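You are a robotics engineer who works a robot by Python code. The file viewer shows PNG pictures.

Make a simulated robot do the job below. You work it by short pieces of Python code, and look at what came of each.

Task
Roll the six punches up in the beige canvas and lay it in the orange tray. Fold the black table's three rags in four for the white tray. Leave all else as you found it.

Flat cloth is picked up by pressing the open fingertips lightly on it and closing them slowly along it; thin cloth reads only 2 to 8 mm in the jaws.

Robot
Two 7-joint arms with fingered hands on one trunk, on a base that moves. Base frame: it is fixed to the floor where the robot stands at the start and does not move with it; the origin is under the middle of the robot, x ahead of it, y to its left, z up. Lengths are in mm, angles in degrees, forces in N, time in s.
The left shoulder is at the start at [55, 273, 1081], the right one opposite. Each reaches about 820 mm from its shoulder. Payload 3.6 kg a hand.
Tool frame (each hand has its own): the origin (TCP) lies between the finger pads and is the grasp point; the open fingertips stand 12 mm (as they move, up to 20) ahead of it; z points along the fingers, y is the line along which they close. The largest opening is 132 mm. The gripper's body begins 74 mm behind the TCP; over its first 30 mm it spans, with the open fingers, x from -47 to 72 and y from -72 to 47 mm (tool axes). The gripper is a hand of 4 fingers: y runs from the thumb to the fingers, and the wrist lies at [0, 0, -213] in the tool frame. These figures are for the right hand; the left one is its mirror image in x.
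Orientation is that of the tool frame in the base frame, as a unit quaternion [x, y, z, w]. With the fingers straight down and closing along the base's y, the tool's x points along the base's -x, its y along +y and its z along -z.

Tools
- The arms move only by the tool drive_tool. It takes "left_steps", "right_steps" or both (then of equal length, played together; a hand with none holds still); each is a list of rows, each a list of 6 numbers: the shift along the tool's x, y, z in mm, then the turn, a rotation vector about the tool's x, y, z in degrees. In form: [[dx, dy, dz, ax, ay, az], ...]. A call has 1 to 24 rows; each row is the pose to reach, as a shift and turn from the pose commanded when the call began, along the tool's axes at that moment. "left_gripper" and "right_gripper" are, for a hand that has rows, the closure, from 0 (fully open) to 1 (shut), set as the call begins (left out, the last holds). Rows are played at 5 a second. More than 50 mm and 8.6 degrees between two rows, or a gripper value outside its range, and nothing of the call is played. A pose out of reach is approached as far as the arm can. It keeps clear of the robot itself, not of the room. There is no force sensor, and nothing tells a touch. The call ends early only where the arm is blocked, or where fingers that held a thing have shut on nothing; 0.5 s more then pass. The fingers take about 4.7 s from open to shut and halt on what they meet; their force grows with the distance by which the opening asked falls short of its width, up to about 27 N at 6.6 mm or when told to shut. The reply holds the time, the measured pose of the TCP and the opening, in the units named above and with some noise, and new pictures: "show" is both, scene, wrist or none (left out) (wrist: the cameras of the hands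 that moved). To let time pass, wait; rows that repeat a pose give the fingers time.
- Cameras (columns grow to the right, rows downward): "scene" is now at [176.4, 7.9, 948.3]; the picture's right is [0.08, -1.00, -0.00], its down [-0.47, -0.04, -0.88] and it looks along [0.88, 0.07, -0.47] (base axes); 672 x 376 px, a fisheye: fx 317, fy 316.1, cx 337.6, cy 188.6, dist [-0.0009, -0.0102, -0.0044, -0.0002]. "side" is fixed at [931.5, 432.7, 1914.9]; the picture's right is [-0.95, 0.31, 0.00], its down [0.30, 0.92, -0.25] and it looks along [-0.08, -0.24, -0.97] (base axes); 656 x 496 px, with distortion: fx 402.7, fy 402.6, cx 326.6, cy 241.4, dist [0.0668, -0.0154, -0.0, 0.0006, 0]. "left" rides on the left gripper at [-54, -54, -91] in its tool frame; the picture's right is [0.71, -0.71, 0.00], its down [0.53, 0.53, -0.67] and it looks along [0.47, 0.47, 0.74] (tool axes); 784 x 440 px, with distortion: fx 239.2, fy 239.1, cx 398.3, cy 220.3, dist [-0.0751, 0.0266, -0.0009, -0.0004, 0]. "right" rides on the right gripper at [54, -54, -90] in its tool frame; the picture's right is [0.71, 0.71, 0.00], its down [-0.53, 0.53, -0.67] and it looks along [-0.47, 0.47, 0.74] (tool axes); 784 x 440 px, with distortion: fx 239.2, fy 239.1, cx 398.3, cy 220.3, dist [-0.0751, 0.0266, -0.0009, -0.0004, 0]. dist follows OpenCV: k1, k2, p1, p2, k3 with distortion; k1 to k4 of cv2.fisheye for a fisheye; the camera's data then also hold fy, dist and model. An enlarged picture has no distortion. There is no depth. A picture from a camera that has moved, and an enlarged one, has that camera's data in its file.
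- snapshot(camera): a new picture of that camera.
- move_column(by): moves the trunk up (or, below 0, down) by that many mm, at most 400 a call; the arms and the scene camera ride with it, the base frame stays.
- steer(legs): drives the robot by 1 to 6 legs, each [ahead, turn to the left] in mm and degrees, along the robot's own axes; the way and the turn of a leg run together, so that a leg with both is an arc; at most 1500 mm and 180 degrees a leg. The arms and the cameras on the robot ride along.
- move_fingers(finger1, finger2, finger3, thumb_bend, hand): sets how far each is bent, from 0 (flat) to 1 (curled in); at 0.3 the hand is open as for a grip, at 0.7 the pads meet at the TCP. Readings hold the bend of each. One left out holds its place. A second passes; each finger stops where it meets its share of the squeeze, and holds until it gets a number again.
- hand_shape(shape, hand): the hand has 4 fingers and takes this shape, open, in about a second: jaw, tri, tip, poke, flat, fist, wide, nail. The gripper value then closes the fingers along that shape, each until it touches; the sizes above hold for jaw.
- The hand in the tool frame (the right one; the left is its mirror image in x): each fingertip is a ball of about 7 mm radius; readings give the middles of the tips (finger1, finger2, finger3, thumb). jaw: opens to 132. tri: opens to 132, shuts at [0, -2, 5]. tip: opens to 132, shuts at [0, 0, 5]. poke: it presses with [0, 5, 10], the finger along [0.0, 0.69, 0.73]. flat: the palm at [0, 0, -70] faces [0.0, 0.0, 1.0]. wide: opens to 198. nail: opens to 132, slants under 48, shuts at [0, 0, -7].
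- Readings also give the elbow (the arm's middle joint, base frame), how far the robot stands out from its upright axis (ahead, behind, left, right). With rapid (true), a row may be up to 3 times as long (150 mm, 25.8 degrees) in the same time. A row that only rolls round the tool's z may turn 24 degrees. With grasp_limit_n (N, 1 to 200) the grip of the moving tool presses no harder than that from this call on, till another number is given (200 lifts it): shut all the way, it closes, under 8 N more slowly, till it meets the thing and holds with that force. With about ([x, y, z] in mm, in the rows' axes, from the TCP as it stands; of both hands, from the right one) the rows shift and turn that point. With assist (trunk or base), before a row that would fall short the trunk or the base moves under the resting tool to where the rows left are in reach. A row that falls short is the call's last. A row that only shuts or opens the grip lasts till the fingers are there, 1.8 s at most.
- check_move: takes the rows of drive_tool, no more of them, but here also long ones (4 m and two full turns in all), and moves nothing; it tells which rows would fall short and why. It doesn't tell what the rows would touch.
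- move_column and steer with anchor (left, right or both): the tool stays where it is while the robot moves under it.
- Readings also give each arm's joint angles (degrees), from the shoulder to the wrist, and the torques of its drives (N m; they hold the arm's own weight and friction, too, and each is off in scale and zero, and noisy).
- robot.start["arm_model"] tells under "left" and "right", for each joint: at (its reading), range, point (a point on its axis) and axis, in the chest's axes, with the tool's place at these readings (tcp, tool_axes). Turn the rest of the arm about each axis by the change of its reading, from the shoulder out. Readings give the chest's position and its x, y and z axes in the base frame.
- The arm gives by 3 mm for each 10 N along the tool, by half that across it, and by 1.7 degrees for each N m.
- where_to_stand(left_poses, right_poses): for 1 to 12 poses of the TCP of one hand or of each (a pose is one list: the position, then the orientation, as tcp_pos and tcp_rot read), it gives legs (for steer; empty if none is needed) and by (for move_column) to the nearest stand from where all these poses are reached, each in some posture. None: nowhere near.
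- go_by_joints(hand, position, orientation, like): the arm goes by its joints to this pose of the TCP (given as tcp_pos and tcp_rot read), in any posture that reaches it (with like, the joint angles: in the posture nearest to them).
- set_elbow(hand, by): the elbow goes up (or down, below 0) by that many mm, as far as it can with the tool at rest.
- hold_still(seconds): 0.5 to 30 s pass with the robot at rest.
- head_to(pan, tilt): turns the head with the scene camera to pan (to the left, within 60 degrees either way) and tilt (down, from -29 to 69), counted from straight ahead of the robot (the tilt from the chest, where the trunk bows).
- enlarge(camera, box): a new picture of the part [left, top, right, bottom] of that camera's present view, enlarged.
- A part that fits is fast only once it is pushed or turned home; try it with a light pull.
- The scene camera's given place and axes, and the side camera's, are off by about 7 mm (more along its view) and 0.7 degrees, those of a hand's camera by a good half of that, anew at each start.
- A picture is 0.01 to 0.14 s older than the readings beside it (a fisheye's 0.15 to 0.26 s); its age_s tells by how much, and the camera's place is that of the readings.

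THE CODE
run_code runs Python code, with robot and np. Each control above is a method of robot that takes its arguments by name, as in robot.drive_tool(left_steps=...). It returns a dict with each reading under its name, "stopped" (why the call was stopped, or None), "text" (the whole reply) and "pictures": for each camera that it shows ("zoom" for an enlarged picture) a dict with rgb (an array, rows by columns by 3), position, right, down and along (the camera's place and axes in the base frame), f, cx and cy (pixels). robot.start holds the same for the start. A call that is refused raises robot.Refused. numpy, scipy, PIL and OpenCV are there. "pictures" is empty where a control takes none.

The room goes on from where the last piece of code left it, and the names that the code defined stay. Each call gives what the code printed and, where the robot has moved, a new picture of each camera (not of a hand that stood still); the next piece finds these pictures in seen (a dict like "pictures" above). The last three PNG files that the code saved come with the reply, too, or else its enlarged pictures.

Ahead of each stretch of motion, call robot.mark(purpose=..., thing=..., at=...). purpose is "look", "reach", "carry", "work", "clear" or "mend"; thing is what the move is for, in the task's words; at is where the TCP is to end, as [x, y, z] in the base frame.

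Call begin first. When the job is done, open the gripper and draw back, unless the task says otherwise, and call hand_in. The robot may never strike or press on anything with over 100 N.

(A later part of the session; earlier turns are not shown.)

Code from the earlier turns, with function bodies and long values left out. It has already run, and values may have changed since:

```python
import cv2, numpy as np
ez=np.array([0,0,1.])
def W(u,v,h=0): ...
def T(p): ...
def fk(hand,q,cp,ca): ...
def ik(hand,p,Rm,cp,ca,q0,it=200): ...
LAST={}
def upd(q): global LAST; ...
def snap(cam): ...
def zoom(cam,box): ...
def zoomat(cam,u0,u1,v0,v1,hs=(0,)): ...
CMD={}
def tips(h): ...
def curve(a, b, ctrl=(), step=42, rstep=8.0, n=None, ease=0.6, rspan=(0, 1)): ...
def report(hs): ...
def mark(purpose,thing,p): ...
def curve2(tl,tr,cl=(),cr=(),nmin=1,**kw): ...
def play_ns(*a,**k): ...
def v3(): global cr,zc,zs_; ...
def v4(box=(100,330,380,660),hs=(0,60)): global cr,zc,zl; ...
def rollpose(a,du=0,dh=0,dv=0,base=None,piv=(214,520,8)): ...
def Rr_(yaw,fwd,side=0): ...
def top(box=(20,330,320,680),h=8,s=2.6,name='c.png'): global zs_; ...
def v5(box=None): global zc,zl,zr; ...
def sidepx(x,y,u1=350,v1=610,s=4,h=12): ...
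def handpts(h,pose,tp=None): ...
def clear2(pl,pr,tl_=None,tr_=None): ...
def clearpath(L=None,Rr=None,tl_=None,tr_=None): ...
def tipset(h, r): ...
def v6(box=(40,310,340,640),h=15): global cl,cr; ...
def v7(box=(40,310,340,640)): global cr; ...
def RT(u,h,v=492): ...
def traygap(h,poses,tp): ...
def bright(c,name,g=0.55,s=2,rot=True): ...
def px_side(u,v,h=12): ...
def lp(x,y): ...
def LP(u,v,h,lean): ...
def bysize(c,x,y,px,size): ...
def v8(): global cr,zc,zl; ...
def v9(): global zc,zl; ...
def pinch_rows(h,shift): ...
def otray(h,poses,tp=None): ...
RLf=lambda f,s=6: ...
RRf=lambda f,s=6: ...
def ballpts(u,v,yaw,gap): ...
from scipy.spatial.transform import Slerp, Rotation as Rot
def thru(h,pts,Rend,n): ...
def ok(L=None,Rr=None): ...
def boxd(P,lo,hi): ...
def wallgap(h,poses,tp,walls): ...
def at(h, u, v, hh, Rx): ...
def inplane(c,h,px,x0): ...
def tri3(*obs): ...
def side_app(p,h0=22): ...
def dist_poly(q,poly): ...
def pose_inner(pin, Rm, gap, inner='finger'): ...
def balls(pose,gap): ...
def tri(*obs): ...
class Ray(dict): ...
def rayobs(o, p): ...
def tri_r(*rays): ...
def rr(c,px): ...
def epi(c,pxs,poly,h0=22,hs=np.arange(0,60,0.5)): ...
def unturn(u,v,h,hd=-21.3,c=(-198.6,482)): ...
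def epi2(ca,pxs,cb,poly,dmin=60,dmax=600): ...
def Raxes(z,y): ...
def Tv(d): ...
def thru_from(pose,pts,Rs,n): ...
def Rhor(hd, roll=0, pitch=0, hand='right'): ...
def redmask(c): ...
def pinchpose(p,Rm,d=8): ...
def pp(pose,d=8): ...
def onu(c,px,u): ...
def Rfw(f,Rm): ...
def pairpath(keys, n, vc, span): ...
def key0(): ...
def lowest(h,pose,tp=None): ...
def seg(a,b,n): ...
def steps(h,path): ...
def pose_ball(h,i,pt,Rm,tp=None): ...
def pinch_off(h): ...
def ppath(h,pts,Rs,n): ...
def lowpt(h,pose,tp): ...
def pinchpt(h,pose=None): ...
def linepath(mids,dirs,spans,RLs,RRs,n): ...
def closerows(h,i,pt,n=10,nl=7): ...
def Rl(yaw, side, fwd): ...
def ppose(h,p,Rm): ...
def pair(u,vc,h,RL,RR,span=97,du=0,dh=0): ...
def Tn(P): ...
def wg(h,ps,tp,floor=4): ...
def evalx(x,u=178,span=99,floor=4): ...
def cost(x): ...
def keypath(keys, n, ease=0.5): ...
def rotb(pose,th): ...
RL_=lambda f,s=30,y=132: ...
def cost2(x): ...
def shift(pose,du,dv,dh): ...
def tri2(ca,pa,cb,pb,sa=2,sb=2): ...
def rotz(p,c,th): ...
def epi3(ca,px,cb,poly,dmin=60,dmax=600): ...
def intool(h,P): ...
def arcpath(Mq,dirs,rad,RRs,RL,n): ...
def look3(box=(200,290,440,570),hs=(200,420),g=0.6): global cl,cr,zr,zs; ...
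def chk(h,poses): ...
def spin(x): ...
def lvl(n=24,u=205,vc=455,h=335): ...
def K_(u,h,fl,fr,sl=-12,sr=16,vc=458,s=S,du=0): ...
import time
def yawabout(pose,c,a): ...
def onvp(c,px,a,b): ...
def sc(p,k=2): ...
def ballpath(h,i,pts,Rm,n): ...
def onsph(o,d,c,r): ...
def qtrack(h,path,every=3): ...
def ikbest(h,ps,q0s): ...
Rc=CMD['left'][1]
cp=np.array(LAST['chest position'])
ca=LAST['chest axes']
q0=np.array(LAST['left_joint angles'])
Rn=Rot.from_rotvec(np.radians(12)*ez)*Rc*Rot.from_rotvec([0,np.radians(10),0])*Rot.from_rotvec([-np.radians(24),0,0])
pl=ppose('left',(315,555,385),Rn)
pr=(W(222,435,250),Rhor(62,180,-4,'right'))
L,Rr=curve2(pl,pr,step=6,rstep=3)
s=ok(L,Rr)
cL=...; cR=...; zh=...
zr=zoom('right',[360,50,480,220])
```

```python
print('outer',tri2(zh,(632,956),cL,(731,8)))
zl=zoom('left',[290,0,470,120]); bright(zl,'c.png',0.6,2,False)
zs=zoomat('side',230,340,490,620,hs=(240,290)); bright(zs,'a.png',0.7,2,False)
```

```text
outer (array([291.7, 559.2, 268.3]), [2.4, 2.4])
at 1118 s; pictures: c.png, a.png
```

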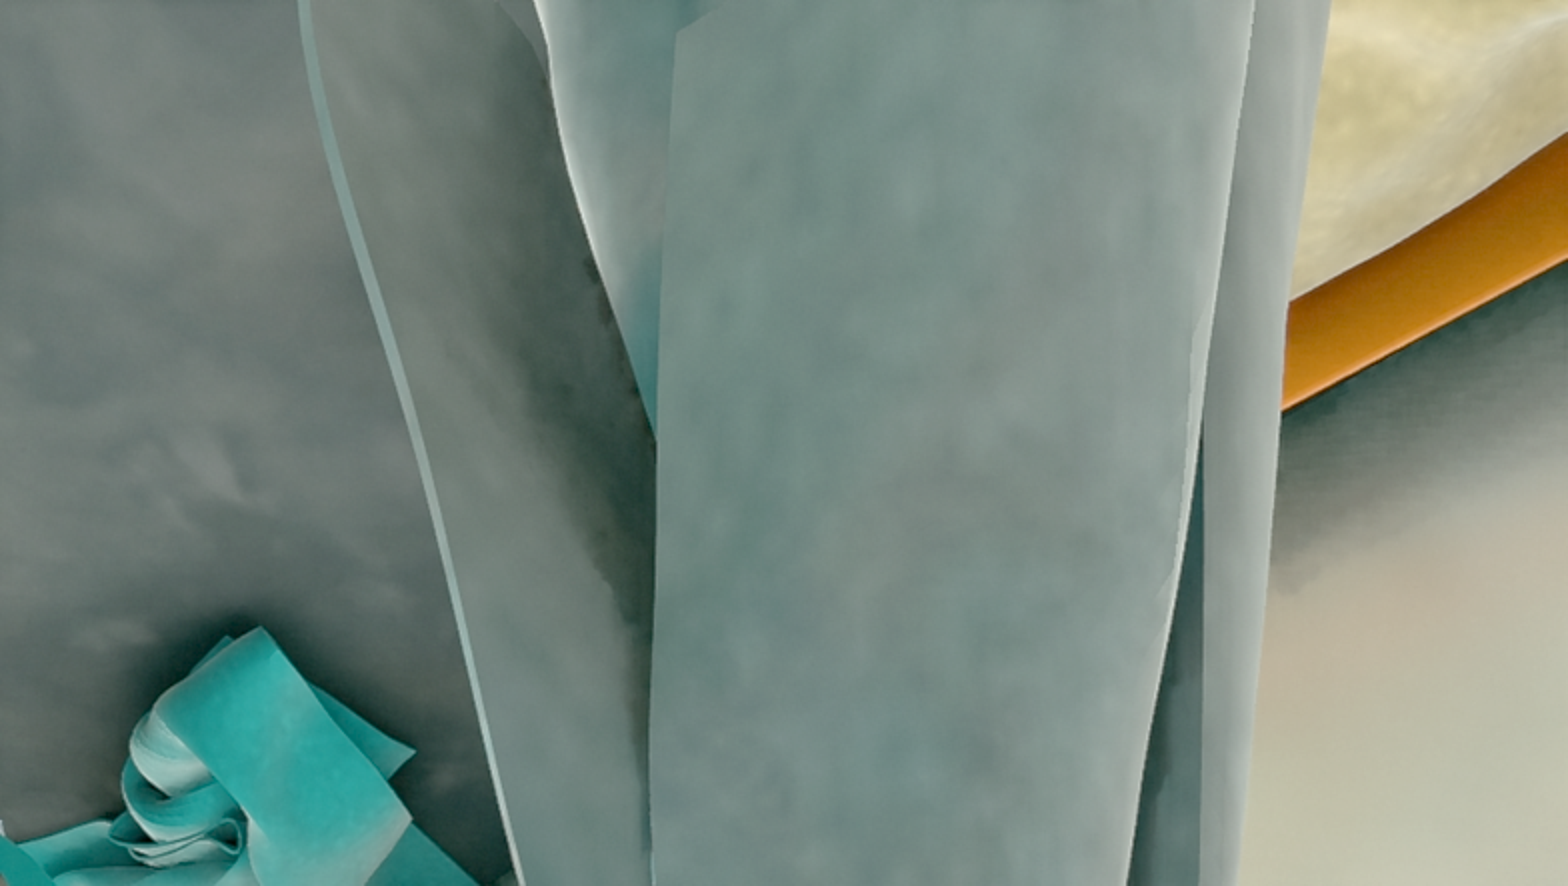

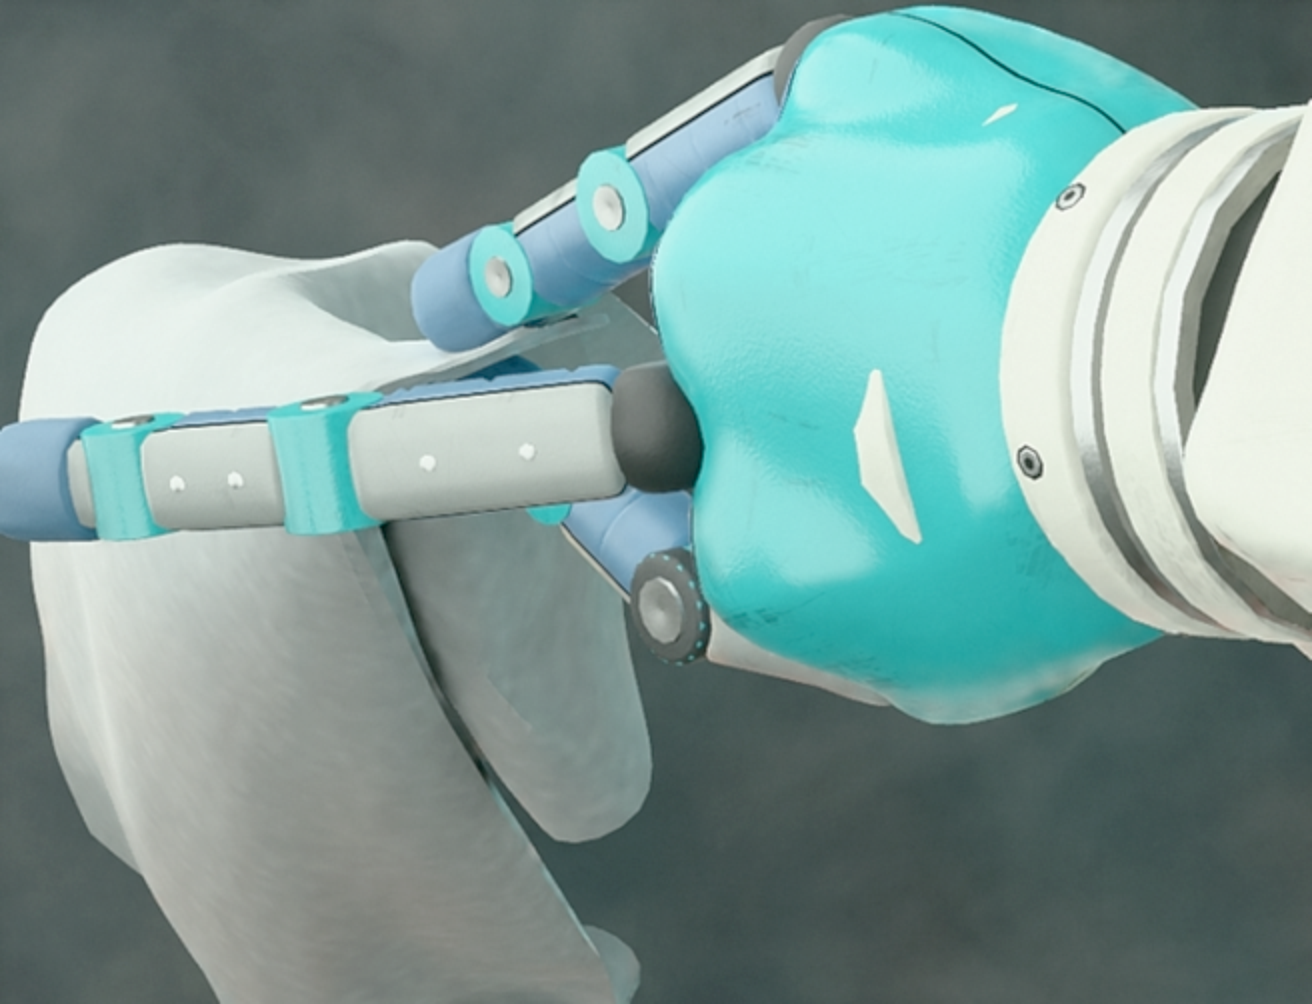

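```python
RLc=Rl(35,-25,8)
pl=ppose('left',(300,560,450),RLc)
pr=(W(250,400,200),Rhor(78,180,-10,'right'))
mid=(W(305,560,430),Rl(115,-22,18))
L=curve(CMD['left'],mid,n=12,ease=0.2)+curve(mid,pl,n=12,ease=0.2)
Rr=curve(CMD['right'],pr,n=24)
print(steps('left',L),chk('left',L),chk('right',Rr),clearpath(L,Rr))
def qtrack(h,path,every=3):
    cp=np.array(LAST['chest position']);ca=LAST['chest axes'];q=np.array(LAST[h+'_joint angles'])
    for i,(p,Rm) in enumerate(path):
        q,e=ik(h,p,Rm,cp,ca,q)
        if i%every==every-1 or i==len(path)-1:
            pts=fk(h,q,cp,ca)[2]; print(h,i,T(p).round(0),q.round(0),round(e,1),'elbow',T(pts[3]).round(0),'wrist',T(pts[5]).round(0))
qtrack('left',L,6);qtrack('right',Rr+seg(pr,(W(285,500,200),Rhor(78,180,-18,'right')),4),7)
```

```text
(np.float64(3.3), np.float64(6.6)) every row is in reach every row is in reach [111, 121, 132, 141, 143, 147, 151, 156, 161, 167, 174, 181, 182, 180, 180, 180, 181, 183, 186, 189, 194, 199, 204, 211]
left 5 [308. 558. 411.] [ 135.   30. -112.   75.  -31.   46.   91.] 0.0 elbow [-31. 780. 617.] wrist [219. 636. 588.]
left 11 [305. 560. 430.] [ 129.   28. -101.   61.  -35.   65.   52.] 0.1 elbow [ -8. 779. 591.] wrist [244. 640. 618.]
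left 17 [302. 562. 444.] [124.  27. -92.  54. -38.  74.  13.] 0.1 elbow [  5. 782. 571.] wrist [256. 652. 631.]
left 23 [299. 564. 458.] [122.  21. -85.  41. -42.  87. -27.] 0.1 elbow [ 18. 758. 558.] wrist [272. 654. 649.]
right 6 [230. 425. 236.] [ -9.  14.   0. 137.  73. -45.  47.] 0.0 elbow [-76. 114.  69.] wrist [145. 231. 215.]
right 13 [239. 414. 220.] [ -9.  16.   3. 130.  90. -47.  35.] 0.0 elbow [-66. 101.  73.] wrist [171. 214. 192.]
right 20 [247. 404. 206.] [ -7.  17.   5. 123. 101. -52.  25.] 0.2 elbow [-57. 100.  73.] wrist [196. 200. 171.]
right 27 [285. 500. 200.] [  5.   5.  -1. 105. 103. -50.  11.] 0.1 elbow [-14. 187.  65.] wrist [243. 302. 134.]
at 1118 s; pictures: scene, side
```

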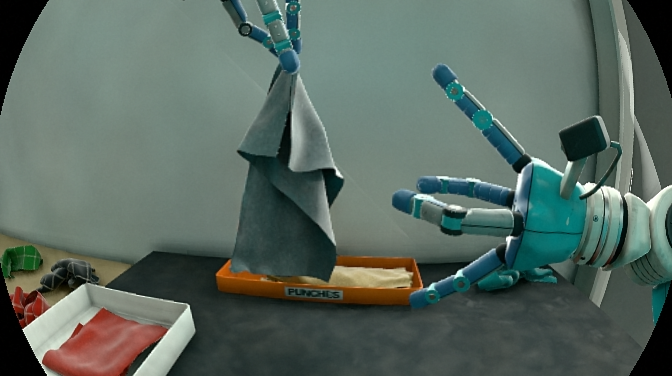

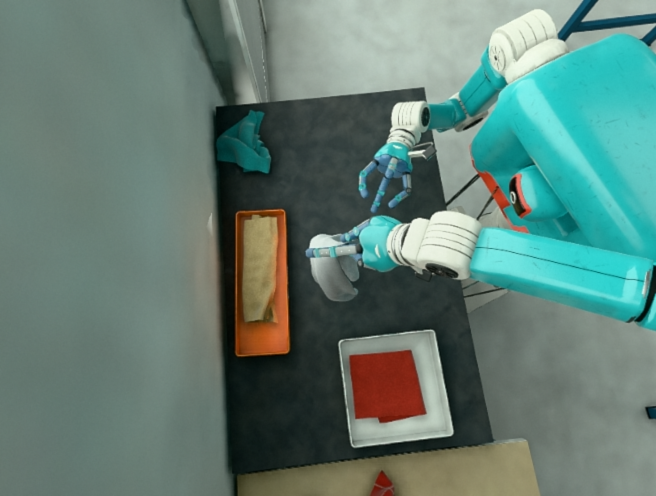

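```python
mark('mend','grey rag',pr[0])
upd(robot.set_elbow(hand='right',by=140)); print(T(LAST['right_elbow']),np.round(LAST['right_joint angles']))
qtrack('right',Rr+seg(pr,(W(285,500,200),Rhor(78,180,-18,'right')),4),7)
print(ok(L,Rr)[:200])
```

```text
[ 56.8 -32.  197.1] [  5.  58. -31. 144. -19. -21. 157.]
right 6 [230. 425. 236.] [  1.  57. -27. 138. -20.  -7. 159.] 0.2 elbow [ 40. -38. 193.] wrist [145. 231. 215.]
right 13 [239. 414. 220.] [ -1.  56. -23. 130. -20.   7. 159.] 0.2 elbow [ 29. -38. 187.] wrist [171. 214. 193.]
right 20 [247. 404. 206.] [ -2.  54. -22. 123. -19.  19. 158.] 0.1 elbow [ 27. -34. 181.] wrist [197. 200. 171.]
right 27 [285. 500. 200.] [ 13.  36. -29. 106. -22.  23. 154.] 0.1 elbow [ 72.  69. 123.] wrist [243. 302. 134.]
every row is in reach
left fingertips at the last pose, as now bent (base frame): [[905.0, 325.0, 1292.0], [826.0, 299.0, 1292.0], [757.0, 271.0, 1310.0], [830.0, 290.0, 1300.0]]
right fingertips at t
at 1120 s; pictures: scene, right, side
```

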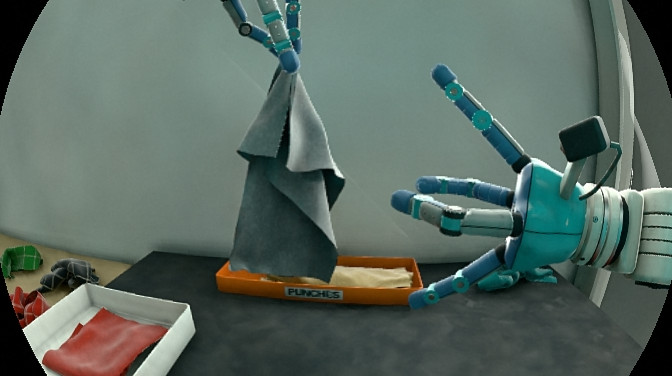

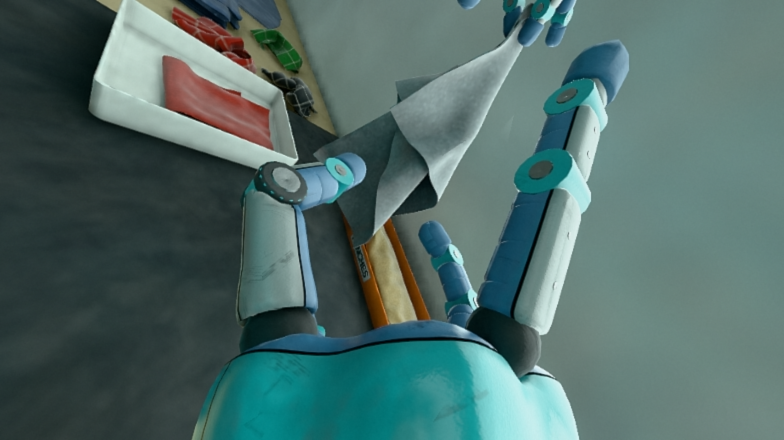

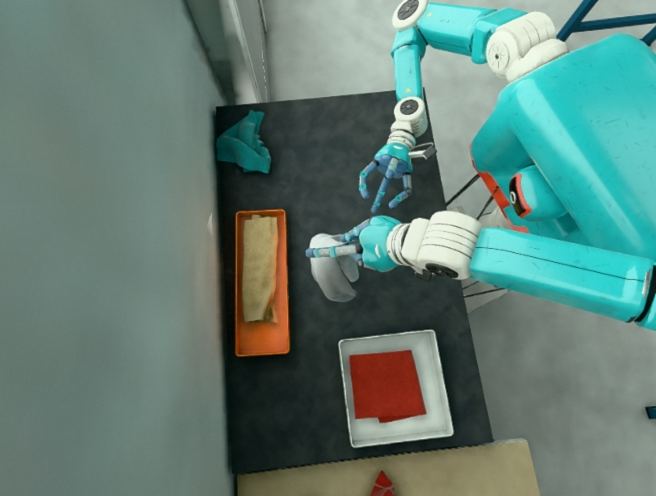

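```python
pr=(W(250,385,205),Rhor(78,0,-8,'right'))
midr=(W(238,405,228),Rhor(70,180,-6,'right')*Rot.from_rotvec([0,0,np.radians(-90)]))
Rr=seg(CMD['right'],midr,12)+seg(midr,pr,12)
print(steps('right',Rr),clearpath(L,Rr)); qtrack('right',Rr,6)
s1=chk('right',Rr[:20]);s2=chk('left',L);print(s1,s2)
if 'every' in s1 and 'every' in s2 and steps('right',Rr)[1]<8.6:
    play_ns(L,Rr); time.sleep(2.0); print(T(LAST['right_elbow']))
    zh=zoomat('scene',260,340,450,620,hs=(130,460)); bright(zh,'b.png',0.6,2,False)
    cR=snap('right');bright(cR,'a.png',0.6,2,False)
    zs=zoomat('side',220,380,440,620,hs=(150,250)); bright(zs,'c.png',0.7,2,False)
```

```text
(np.float64(3.4), np.float64(7.5)) [110, 119, 130, 143, 157, 171, 187, 196, 200, 204, 208, 213, 218, 223, 227, 224, 219, 215, 211, 209, 208, 209, 211, 214]
right 5 [230. 420. 239.] [  1.  59. -28. 138. -43.  -8. 138.] 0.1 elbow [ 42. -44. 202.] wrist [143. 228. 214.]
right 11 [238. 405. 228.] [ -5.  53. -17. 133. -66.   9. 115.] 0.3 elbow [ 12. -37. 177.] wrist [165. 206. 206.]
right 17 [244. 395. 216.] [ -9.  34.  -4. 127. -69.  33.  67.] 0.1 elbow [-37.  22. 112.] wrist [185. 193. 185.]
right 23 [250. 385. 205.] [ -7.  27.   3. 121. -69.  48.  22.] 0.0 elbow [-41.  54.  93.] wrist [206. 179. 175.]
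every row is in reach every row is in reach
left tcp [299.1 563.8 457.1] err [ 0.2  0.1 -0.5] rot err 0.2 gap 0.0 tip h [445.4 445.6 462.8 453.4] q [122.  21. -83.  41. -43.  87. -27.]
right tcp [250.1 384.2 205.7] err [ 0.1 -0.8  0.7] rot err 0.5 gap 45.6 tip h [112.6 205.9 300.  206. ] q [ -8.  29.   3. 122. -68.  47.  22.]
[-38.3  45.1  97.9]
at 1127 s; pictures: scene, right, left, side, b.png, a.png, c.png
```

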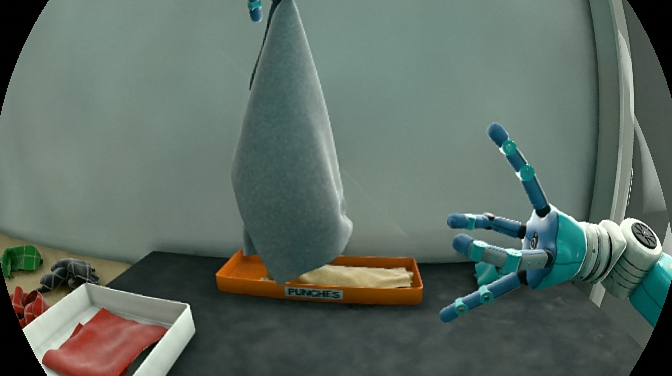

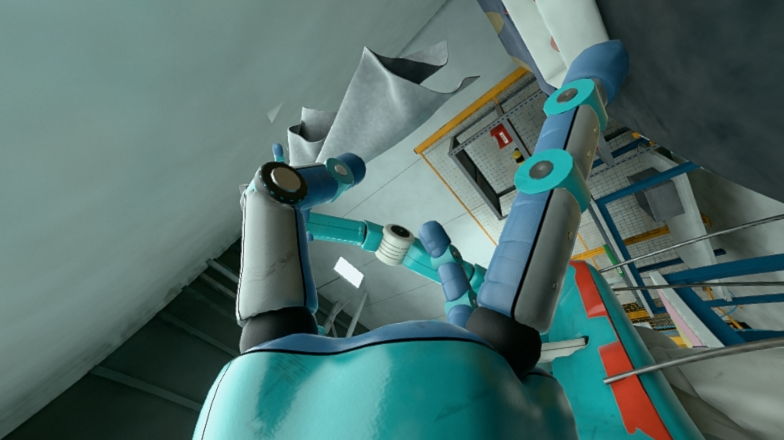

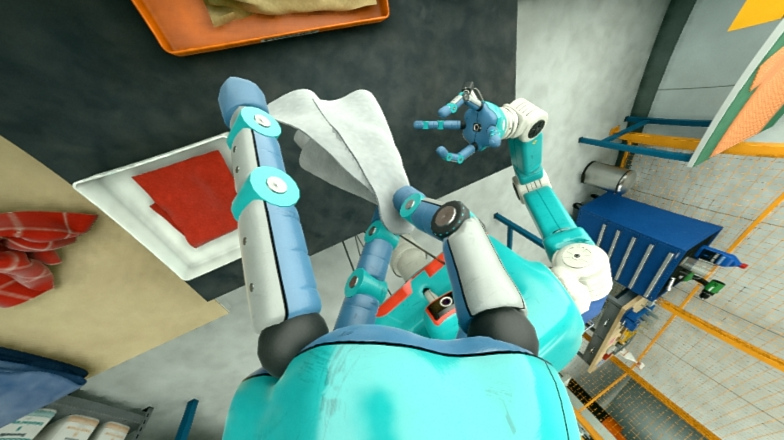

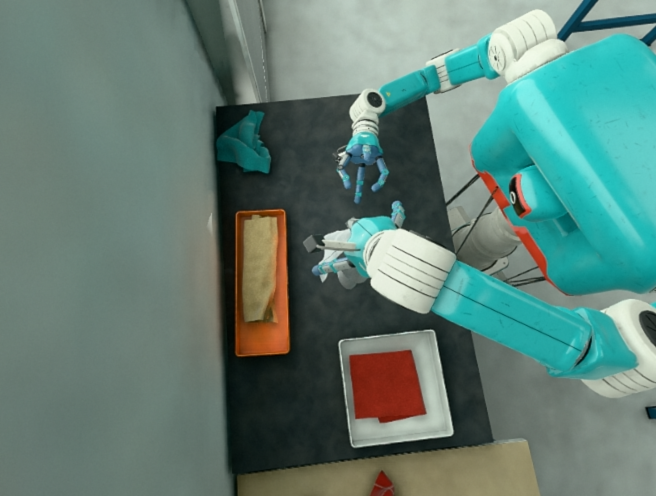

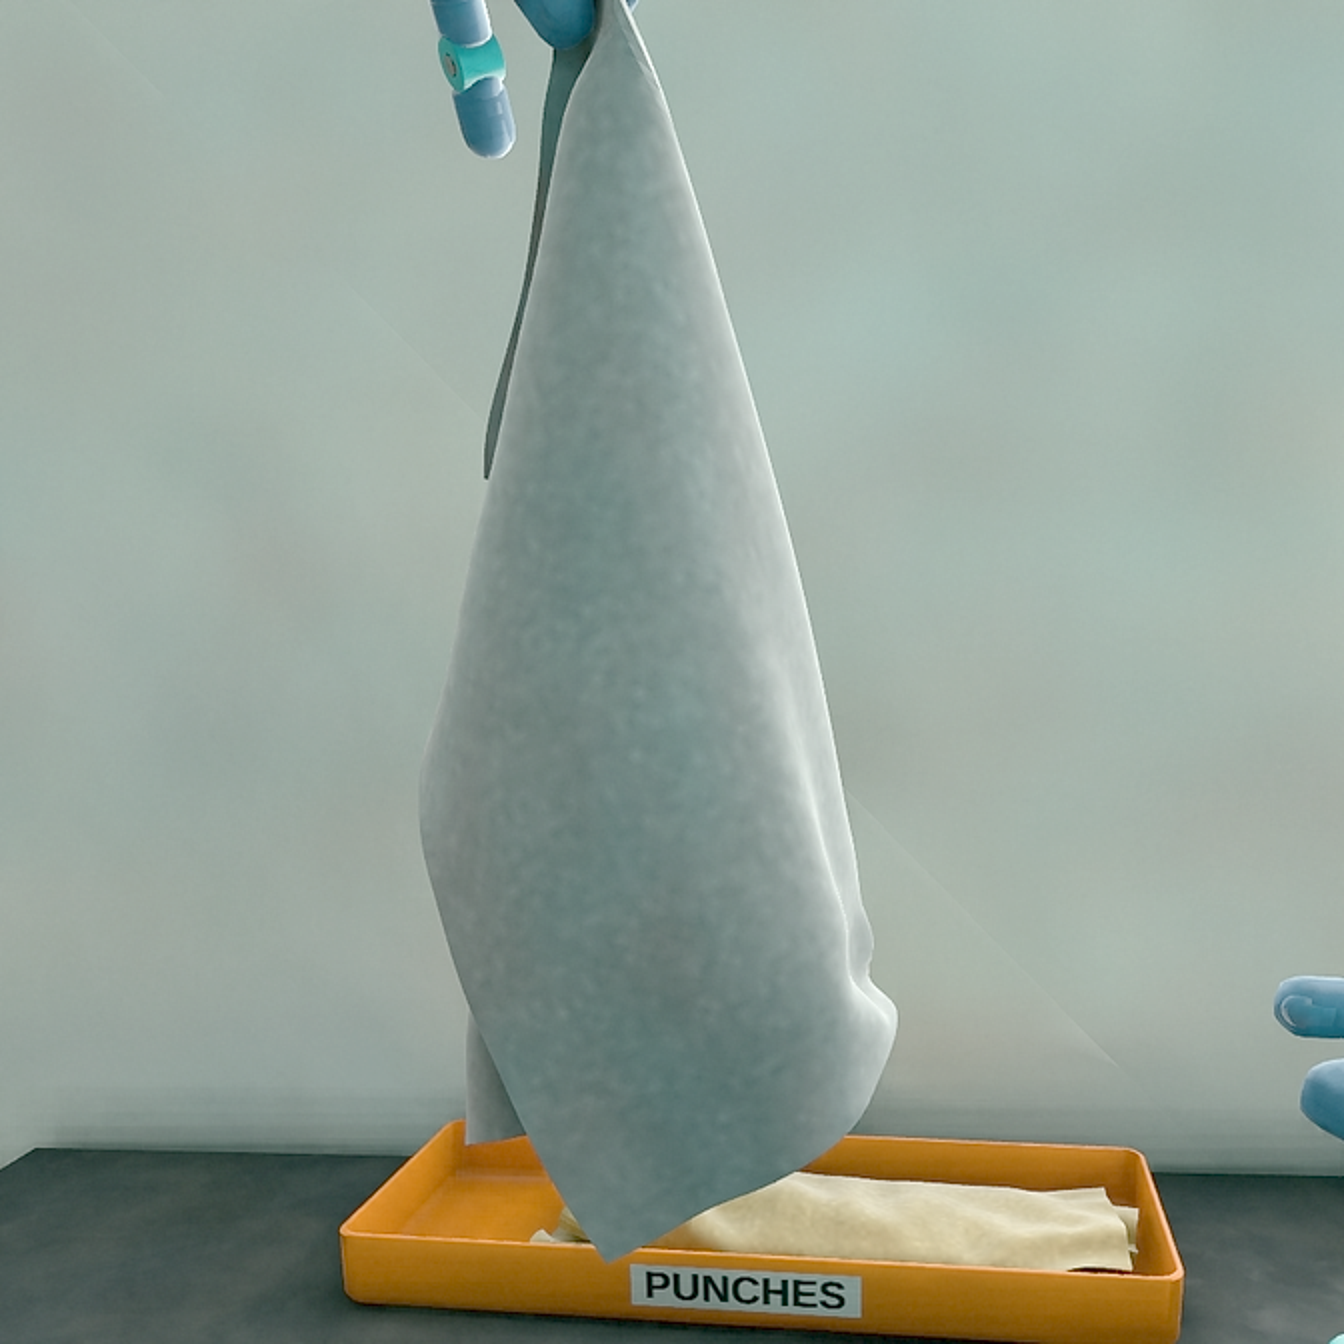

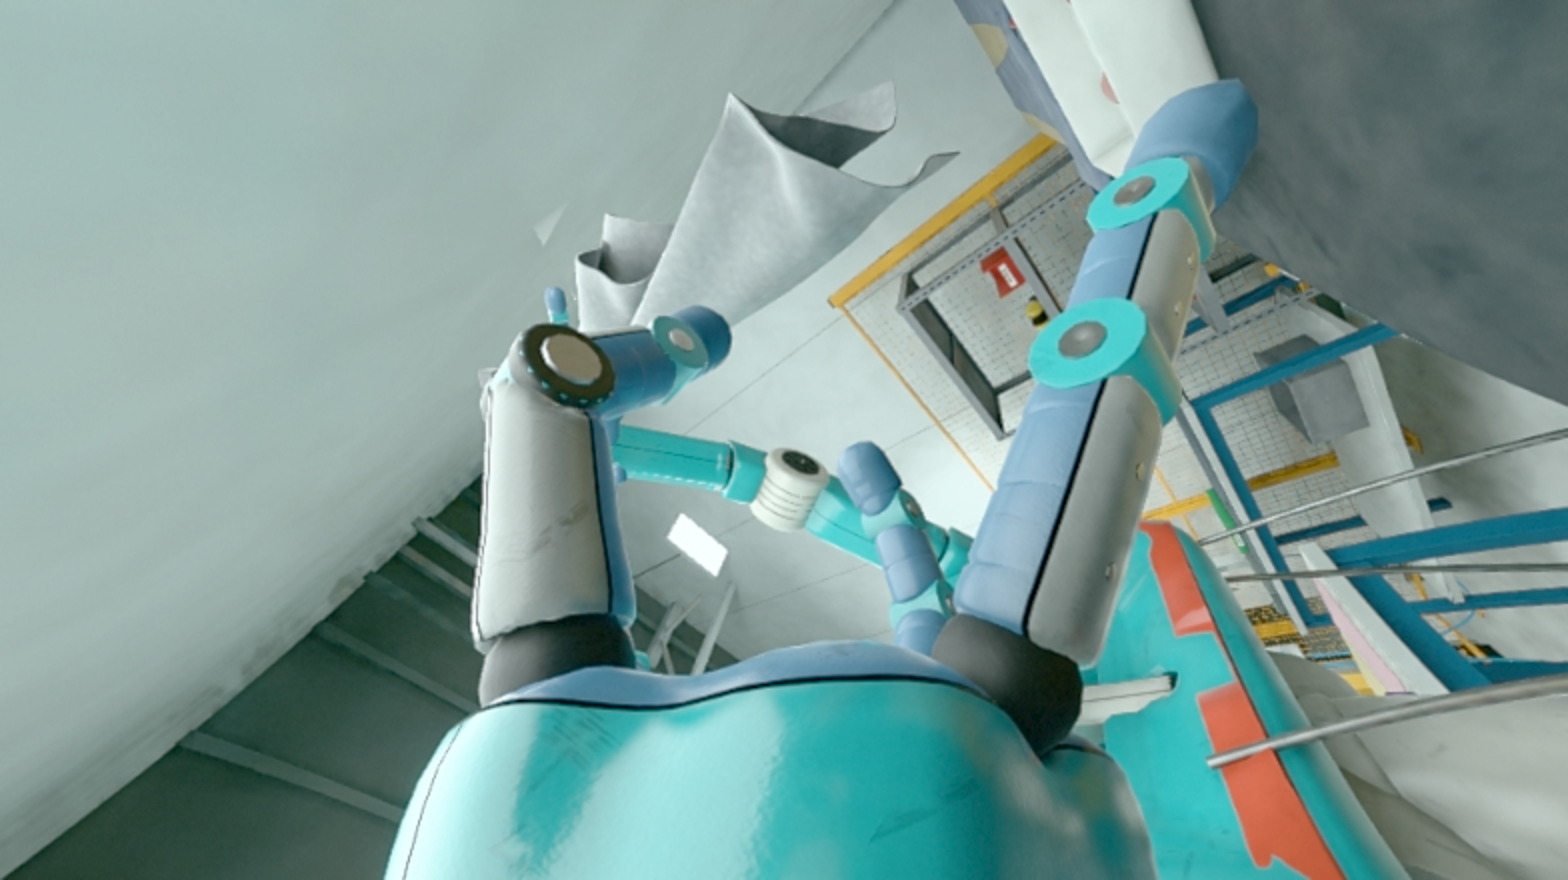

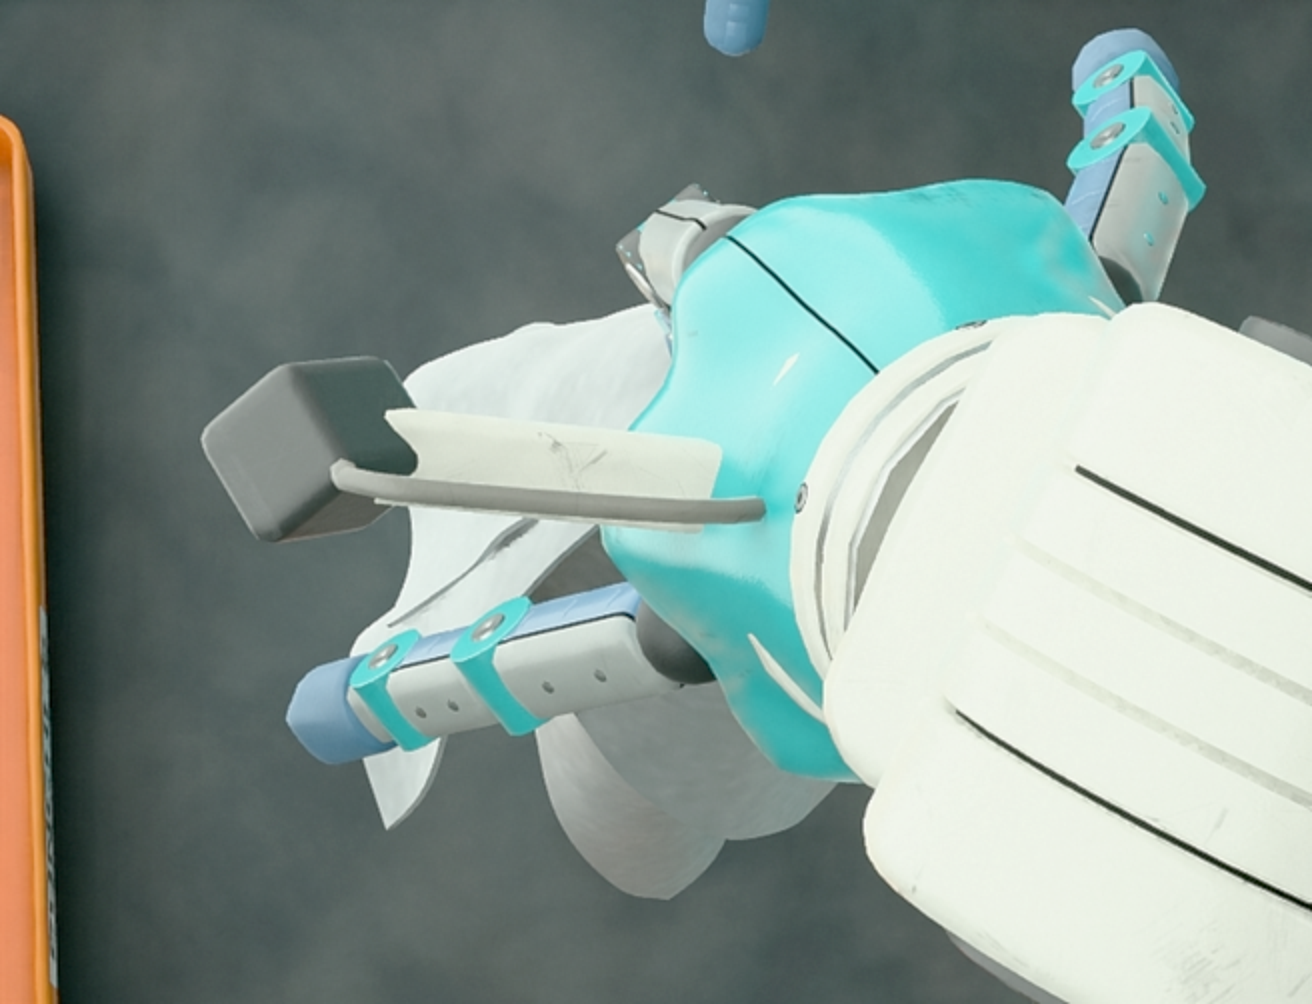

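```python
import inspect, time
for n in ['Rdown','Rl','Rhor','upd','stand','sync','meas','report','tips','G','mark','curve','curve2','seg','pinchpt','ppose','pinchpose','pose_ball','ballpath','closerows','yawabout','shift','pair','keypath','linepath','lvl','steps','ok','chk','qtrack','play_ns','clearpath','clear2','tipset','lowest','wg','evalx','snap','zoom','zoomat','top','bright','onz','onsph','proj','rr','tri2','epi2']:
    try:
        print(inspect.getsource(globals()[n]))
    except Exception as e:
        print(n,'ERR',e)
```

```text
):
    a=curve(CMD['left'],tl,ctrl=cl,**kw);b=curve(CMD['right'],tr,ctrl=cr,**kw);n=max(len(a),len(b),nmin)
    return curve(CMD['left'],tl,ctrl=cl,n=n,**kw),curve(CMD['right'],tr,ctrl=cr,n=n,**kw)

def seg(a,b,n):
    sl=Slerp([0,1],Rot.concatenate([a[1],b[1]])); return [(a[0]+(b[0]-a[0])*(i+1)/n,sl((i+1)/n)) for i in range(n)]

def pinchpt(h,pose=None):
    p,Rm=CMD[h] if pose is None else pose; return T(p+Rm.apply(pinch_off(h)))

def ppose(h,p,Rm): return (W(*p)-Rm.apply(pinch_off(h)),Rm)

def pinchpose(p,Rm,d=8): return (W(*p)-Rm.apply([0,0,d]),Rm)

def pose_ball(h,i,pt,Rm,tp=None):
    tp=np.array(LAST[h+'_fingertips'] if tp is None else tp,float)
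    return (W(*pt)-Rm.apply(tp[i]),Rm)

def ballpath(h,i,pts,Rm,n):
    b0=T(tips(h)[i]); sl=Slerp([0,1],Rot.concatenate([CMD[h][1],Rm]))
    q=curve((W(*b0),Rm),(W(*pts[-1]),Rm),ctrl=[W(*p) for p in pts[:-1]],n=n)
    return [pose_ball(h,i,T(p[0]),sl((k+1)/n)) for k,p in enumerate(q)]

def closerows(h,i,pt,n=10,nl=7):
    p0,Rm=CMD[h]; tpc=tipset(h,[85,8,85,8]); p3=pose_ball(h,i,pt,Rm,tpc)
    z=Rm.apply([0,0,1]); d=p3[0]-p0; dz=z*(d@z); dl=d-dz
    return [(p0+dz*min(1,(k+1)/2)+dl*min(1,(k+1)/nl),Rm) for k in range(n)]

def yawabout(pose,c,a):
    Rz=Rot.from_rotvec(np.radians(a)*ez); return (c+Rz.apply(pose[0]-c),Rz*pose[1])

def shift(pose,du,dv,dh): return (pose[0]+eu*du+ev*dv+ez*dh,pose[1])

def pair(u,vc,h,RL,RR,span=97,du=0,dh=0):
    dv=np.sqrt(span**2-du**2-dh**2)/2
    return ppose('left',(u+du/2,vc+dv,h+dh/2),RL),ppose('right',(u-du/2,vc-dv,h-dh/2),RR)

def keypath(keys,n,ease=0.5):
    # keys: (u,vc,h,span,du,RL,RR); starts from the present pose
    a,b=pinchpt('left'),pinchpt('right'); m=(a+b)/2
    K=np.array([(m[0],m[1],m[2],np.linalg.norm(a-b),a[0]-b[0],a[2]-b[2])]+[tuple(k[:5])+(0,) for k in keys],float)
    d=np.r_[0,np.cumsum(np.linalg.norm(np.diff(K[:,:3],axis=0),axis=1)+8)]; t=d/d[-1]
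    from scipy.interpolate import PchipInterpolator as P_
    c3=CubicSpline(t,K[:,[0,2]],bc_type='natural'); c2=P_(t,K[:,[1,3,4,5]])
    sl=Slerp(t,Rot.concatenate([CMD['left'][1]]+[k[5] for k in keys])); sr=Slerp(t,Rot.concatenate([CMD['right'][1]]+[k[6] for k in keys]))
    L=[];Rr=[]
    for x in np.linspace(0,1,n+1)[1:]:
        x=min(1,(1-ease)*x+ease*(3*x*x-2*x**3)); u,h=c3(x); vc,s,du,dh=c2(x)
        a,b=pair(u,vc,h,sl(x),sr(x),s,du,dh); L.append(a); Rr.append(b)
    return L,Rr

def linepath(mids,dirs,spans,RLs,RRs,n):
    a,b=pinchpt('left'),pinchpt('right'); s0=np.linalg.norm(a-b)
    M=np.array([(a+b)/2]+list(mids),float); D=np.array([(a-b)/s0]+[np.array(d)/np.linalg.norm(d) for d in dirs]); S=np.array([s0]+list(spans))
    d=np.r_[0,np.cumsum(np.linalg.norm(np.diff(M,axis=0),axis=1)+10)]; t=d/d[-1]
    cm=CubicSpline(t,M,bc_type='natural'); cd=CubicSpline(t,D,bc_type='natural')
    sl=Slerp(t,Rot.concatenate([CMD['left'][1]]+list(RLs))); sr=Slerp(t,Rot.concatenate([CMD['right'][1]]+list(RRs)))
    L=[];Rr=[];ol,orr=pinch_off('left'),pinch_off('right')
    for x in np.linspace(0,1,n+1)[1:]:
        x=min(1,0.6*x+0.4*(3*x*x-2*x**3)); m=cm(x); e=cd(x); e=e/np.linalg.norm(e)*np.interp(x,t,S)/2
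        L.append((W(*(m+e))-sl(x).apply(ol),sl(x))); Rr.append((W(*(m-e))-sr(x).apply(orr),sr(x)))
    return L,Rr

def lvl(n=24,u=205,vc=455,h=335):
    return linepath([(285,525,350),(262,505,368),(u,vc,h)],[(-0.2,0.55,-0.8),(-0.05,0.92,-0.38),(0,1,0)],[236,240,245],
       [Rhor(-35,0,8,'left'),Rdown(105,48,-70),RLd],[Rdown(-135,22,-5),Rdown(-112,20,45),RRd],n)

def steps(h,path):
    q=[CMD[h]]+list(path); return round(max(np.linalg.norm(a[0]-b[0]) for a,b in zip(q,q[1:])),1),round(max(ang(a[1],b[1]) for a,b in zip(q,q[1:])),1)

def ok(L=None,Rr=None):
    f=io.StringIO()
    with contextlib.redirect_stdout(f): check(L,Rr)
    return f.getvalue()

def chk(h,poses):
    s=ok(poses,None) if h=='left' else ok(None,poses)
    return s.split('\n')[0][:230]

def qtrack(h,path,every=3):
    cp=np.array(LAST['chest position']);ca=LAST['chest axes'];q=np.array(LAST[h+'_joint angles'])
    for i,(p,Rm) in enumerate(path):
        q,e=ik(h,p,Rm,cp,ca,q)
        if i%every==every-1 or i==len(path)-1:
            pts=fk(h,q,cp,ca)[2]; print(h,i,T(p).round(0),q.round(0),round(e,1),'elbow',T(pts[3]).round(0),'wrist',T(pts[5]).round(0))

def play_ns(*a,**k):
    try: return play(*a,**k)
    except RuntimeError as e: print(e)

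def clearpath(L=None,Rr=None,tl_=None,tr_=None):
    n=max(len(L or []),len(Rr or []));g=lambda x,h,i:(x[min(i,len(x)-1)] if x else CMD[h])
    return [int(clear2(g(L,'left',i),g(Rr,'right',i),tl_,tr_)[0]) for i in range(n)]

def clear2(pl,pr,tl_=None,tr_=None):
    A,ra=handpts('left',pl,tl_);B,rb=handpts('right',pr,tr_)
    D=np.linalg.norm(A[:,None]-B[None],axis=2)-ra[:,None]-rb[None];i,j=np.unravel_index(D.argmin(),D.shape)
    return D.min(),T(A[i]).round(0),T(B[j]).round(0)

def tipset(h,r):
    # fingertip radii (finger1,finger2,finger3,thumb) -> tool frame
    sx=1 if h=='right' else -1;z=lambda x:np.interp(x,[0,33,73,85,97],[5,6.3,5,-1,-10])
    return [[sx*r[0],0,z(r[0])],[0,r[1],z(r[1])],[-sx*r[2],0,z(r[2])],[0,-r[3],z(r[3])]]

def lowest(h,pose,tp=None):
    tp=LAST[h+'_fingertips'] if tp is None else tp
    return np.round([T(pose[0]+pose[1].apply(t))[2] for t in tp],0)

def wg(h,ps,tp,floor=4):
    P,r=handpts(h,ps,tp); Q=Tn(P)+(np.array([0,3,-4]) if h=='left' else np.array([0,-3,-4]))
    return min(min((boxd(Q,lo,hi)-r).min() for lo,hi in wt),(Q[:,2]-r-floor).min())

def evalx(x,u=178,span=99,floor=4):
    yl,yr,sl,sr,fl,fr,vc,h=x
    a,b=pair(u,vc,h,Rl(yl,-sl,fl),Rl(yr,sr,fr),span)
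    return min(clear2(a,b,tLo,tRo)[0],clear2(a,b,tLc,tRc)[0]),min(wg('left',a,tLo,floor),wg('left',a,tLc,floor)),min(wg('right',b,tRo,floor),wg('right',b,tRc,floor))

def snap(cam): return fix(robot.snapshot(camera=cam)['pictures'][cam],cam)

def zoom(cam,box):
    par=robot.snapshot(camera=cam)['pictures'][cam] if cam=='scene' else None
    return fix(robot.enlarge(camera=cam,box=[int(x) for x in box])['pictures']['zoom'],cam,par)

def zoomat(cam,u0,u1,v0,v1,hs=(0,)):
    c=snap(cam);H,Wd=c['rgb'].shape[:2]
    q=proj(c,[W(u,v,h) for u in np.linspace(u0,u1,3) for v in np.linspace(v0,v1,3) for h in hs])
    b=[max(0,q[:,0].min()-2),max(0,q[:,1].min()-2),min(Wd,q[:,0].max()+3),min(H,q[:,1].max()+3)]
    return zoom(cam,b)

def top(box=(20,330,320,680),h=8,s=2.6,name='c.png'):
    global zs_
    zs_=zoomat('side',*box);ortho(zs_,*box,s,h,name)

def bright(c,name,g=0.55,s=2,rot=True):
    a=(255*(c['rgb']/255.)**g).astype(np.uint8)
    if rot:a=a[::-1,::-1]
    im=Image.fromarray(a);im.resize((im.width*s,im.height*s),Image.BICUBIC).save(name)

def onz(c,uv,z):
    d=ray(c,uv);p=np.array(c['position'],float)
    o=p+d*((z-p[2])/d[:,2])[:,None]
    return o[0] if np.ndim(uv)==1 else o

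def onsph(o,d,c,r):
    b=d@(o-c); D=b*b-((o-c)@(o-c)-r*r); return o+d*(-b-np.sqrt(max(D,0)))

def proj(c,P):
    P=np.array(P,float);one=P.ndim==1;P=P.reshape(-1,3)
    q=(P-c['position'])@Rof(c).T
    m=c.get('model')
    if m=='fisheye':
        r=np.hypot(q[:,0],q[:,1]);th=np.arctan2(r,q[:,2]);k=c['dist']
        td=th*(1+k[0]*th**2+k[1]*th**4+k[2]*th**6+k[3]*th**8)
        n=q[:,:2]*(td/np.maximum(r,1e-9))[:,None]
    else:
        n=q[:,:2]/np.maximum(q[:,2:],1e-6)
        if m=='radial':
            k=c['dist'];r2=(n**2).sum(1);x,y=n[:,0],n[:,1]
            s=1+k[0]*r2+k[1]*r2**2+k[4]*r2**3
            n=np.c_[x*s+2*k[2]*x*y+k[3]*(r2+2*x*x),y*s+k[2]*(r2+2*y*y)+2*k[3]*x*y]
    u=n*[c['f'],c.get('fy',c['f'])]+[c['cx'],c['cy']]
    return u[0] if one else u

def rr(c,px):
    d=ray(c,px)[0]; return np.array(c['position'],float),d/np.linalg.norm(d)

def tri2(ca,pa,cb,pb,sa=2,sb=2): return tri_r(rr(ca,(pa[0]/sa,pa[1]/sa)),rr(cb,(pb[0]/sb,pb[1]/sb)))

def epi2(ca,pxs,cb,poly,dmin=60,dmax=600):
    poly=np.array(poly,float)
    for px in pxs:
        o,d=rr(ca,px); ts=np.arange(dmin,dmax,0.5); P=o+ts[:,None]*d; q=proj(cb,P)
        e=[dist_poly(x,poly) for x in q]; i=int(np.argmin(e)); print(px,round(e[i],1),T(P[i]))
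at 1127 s; pictures: none, as the robot has not moved
```

```python
cs=snap('scene');cr=snap('right');cl=snap('left');cd=snap('side')
bright(cs,'a.png',0.7,2,False);bright(cr,'b.png',0.6,2,False);bright(cd,'c.png',0.8,2,False)
report('left');report('right')
```

```text
Traceback (most recent call last):
  File "code549", line 4, in <module>
    report('left');report('right')
    ~~~~~~^^^^^^^^
  File "code12", line 45, in report
    p,Rm=meas(h);print(h,'tcp',T(p),'err',T(p)-T(CMD[h][0]),'rot err %.1f'%ang(Rm,CMD[h][1]),'gap',LAST[h+'_finger_gap'],'tip h',T(tips(h))[:,2],'q',np.array(LAST[h+'_joint angles']).round(0))
         ~~~~^^^
  File "code12", line 19, in meas
    def meas(h): return np.array(LAST[h+'_tcp_pos'],float),R.from_quat(LAST[h+'_tcp_rot'])
                                 ~~~~^^^^^^^^^^^^^^
KeyError: 'l_tcp_pos'
at 1127 s; pictures: a.png, b.png, c.png
```

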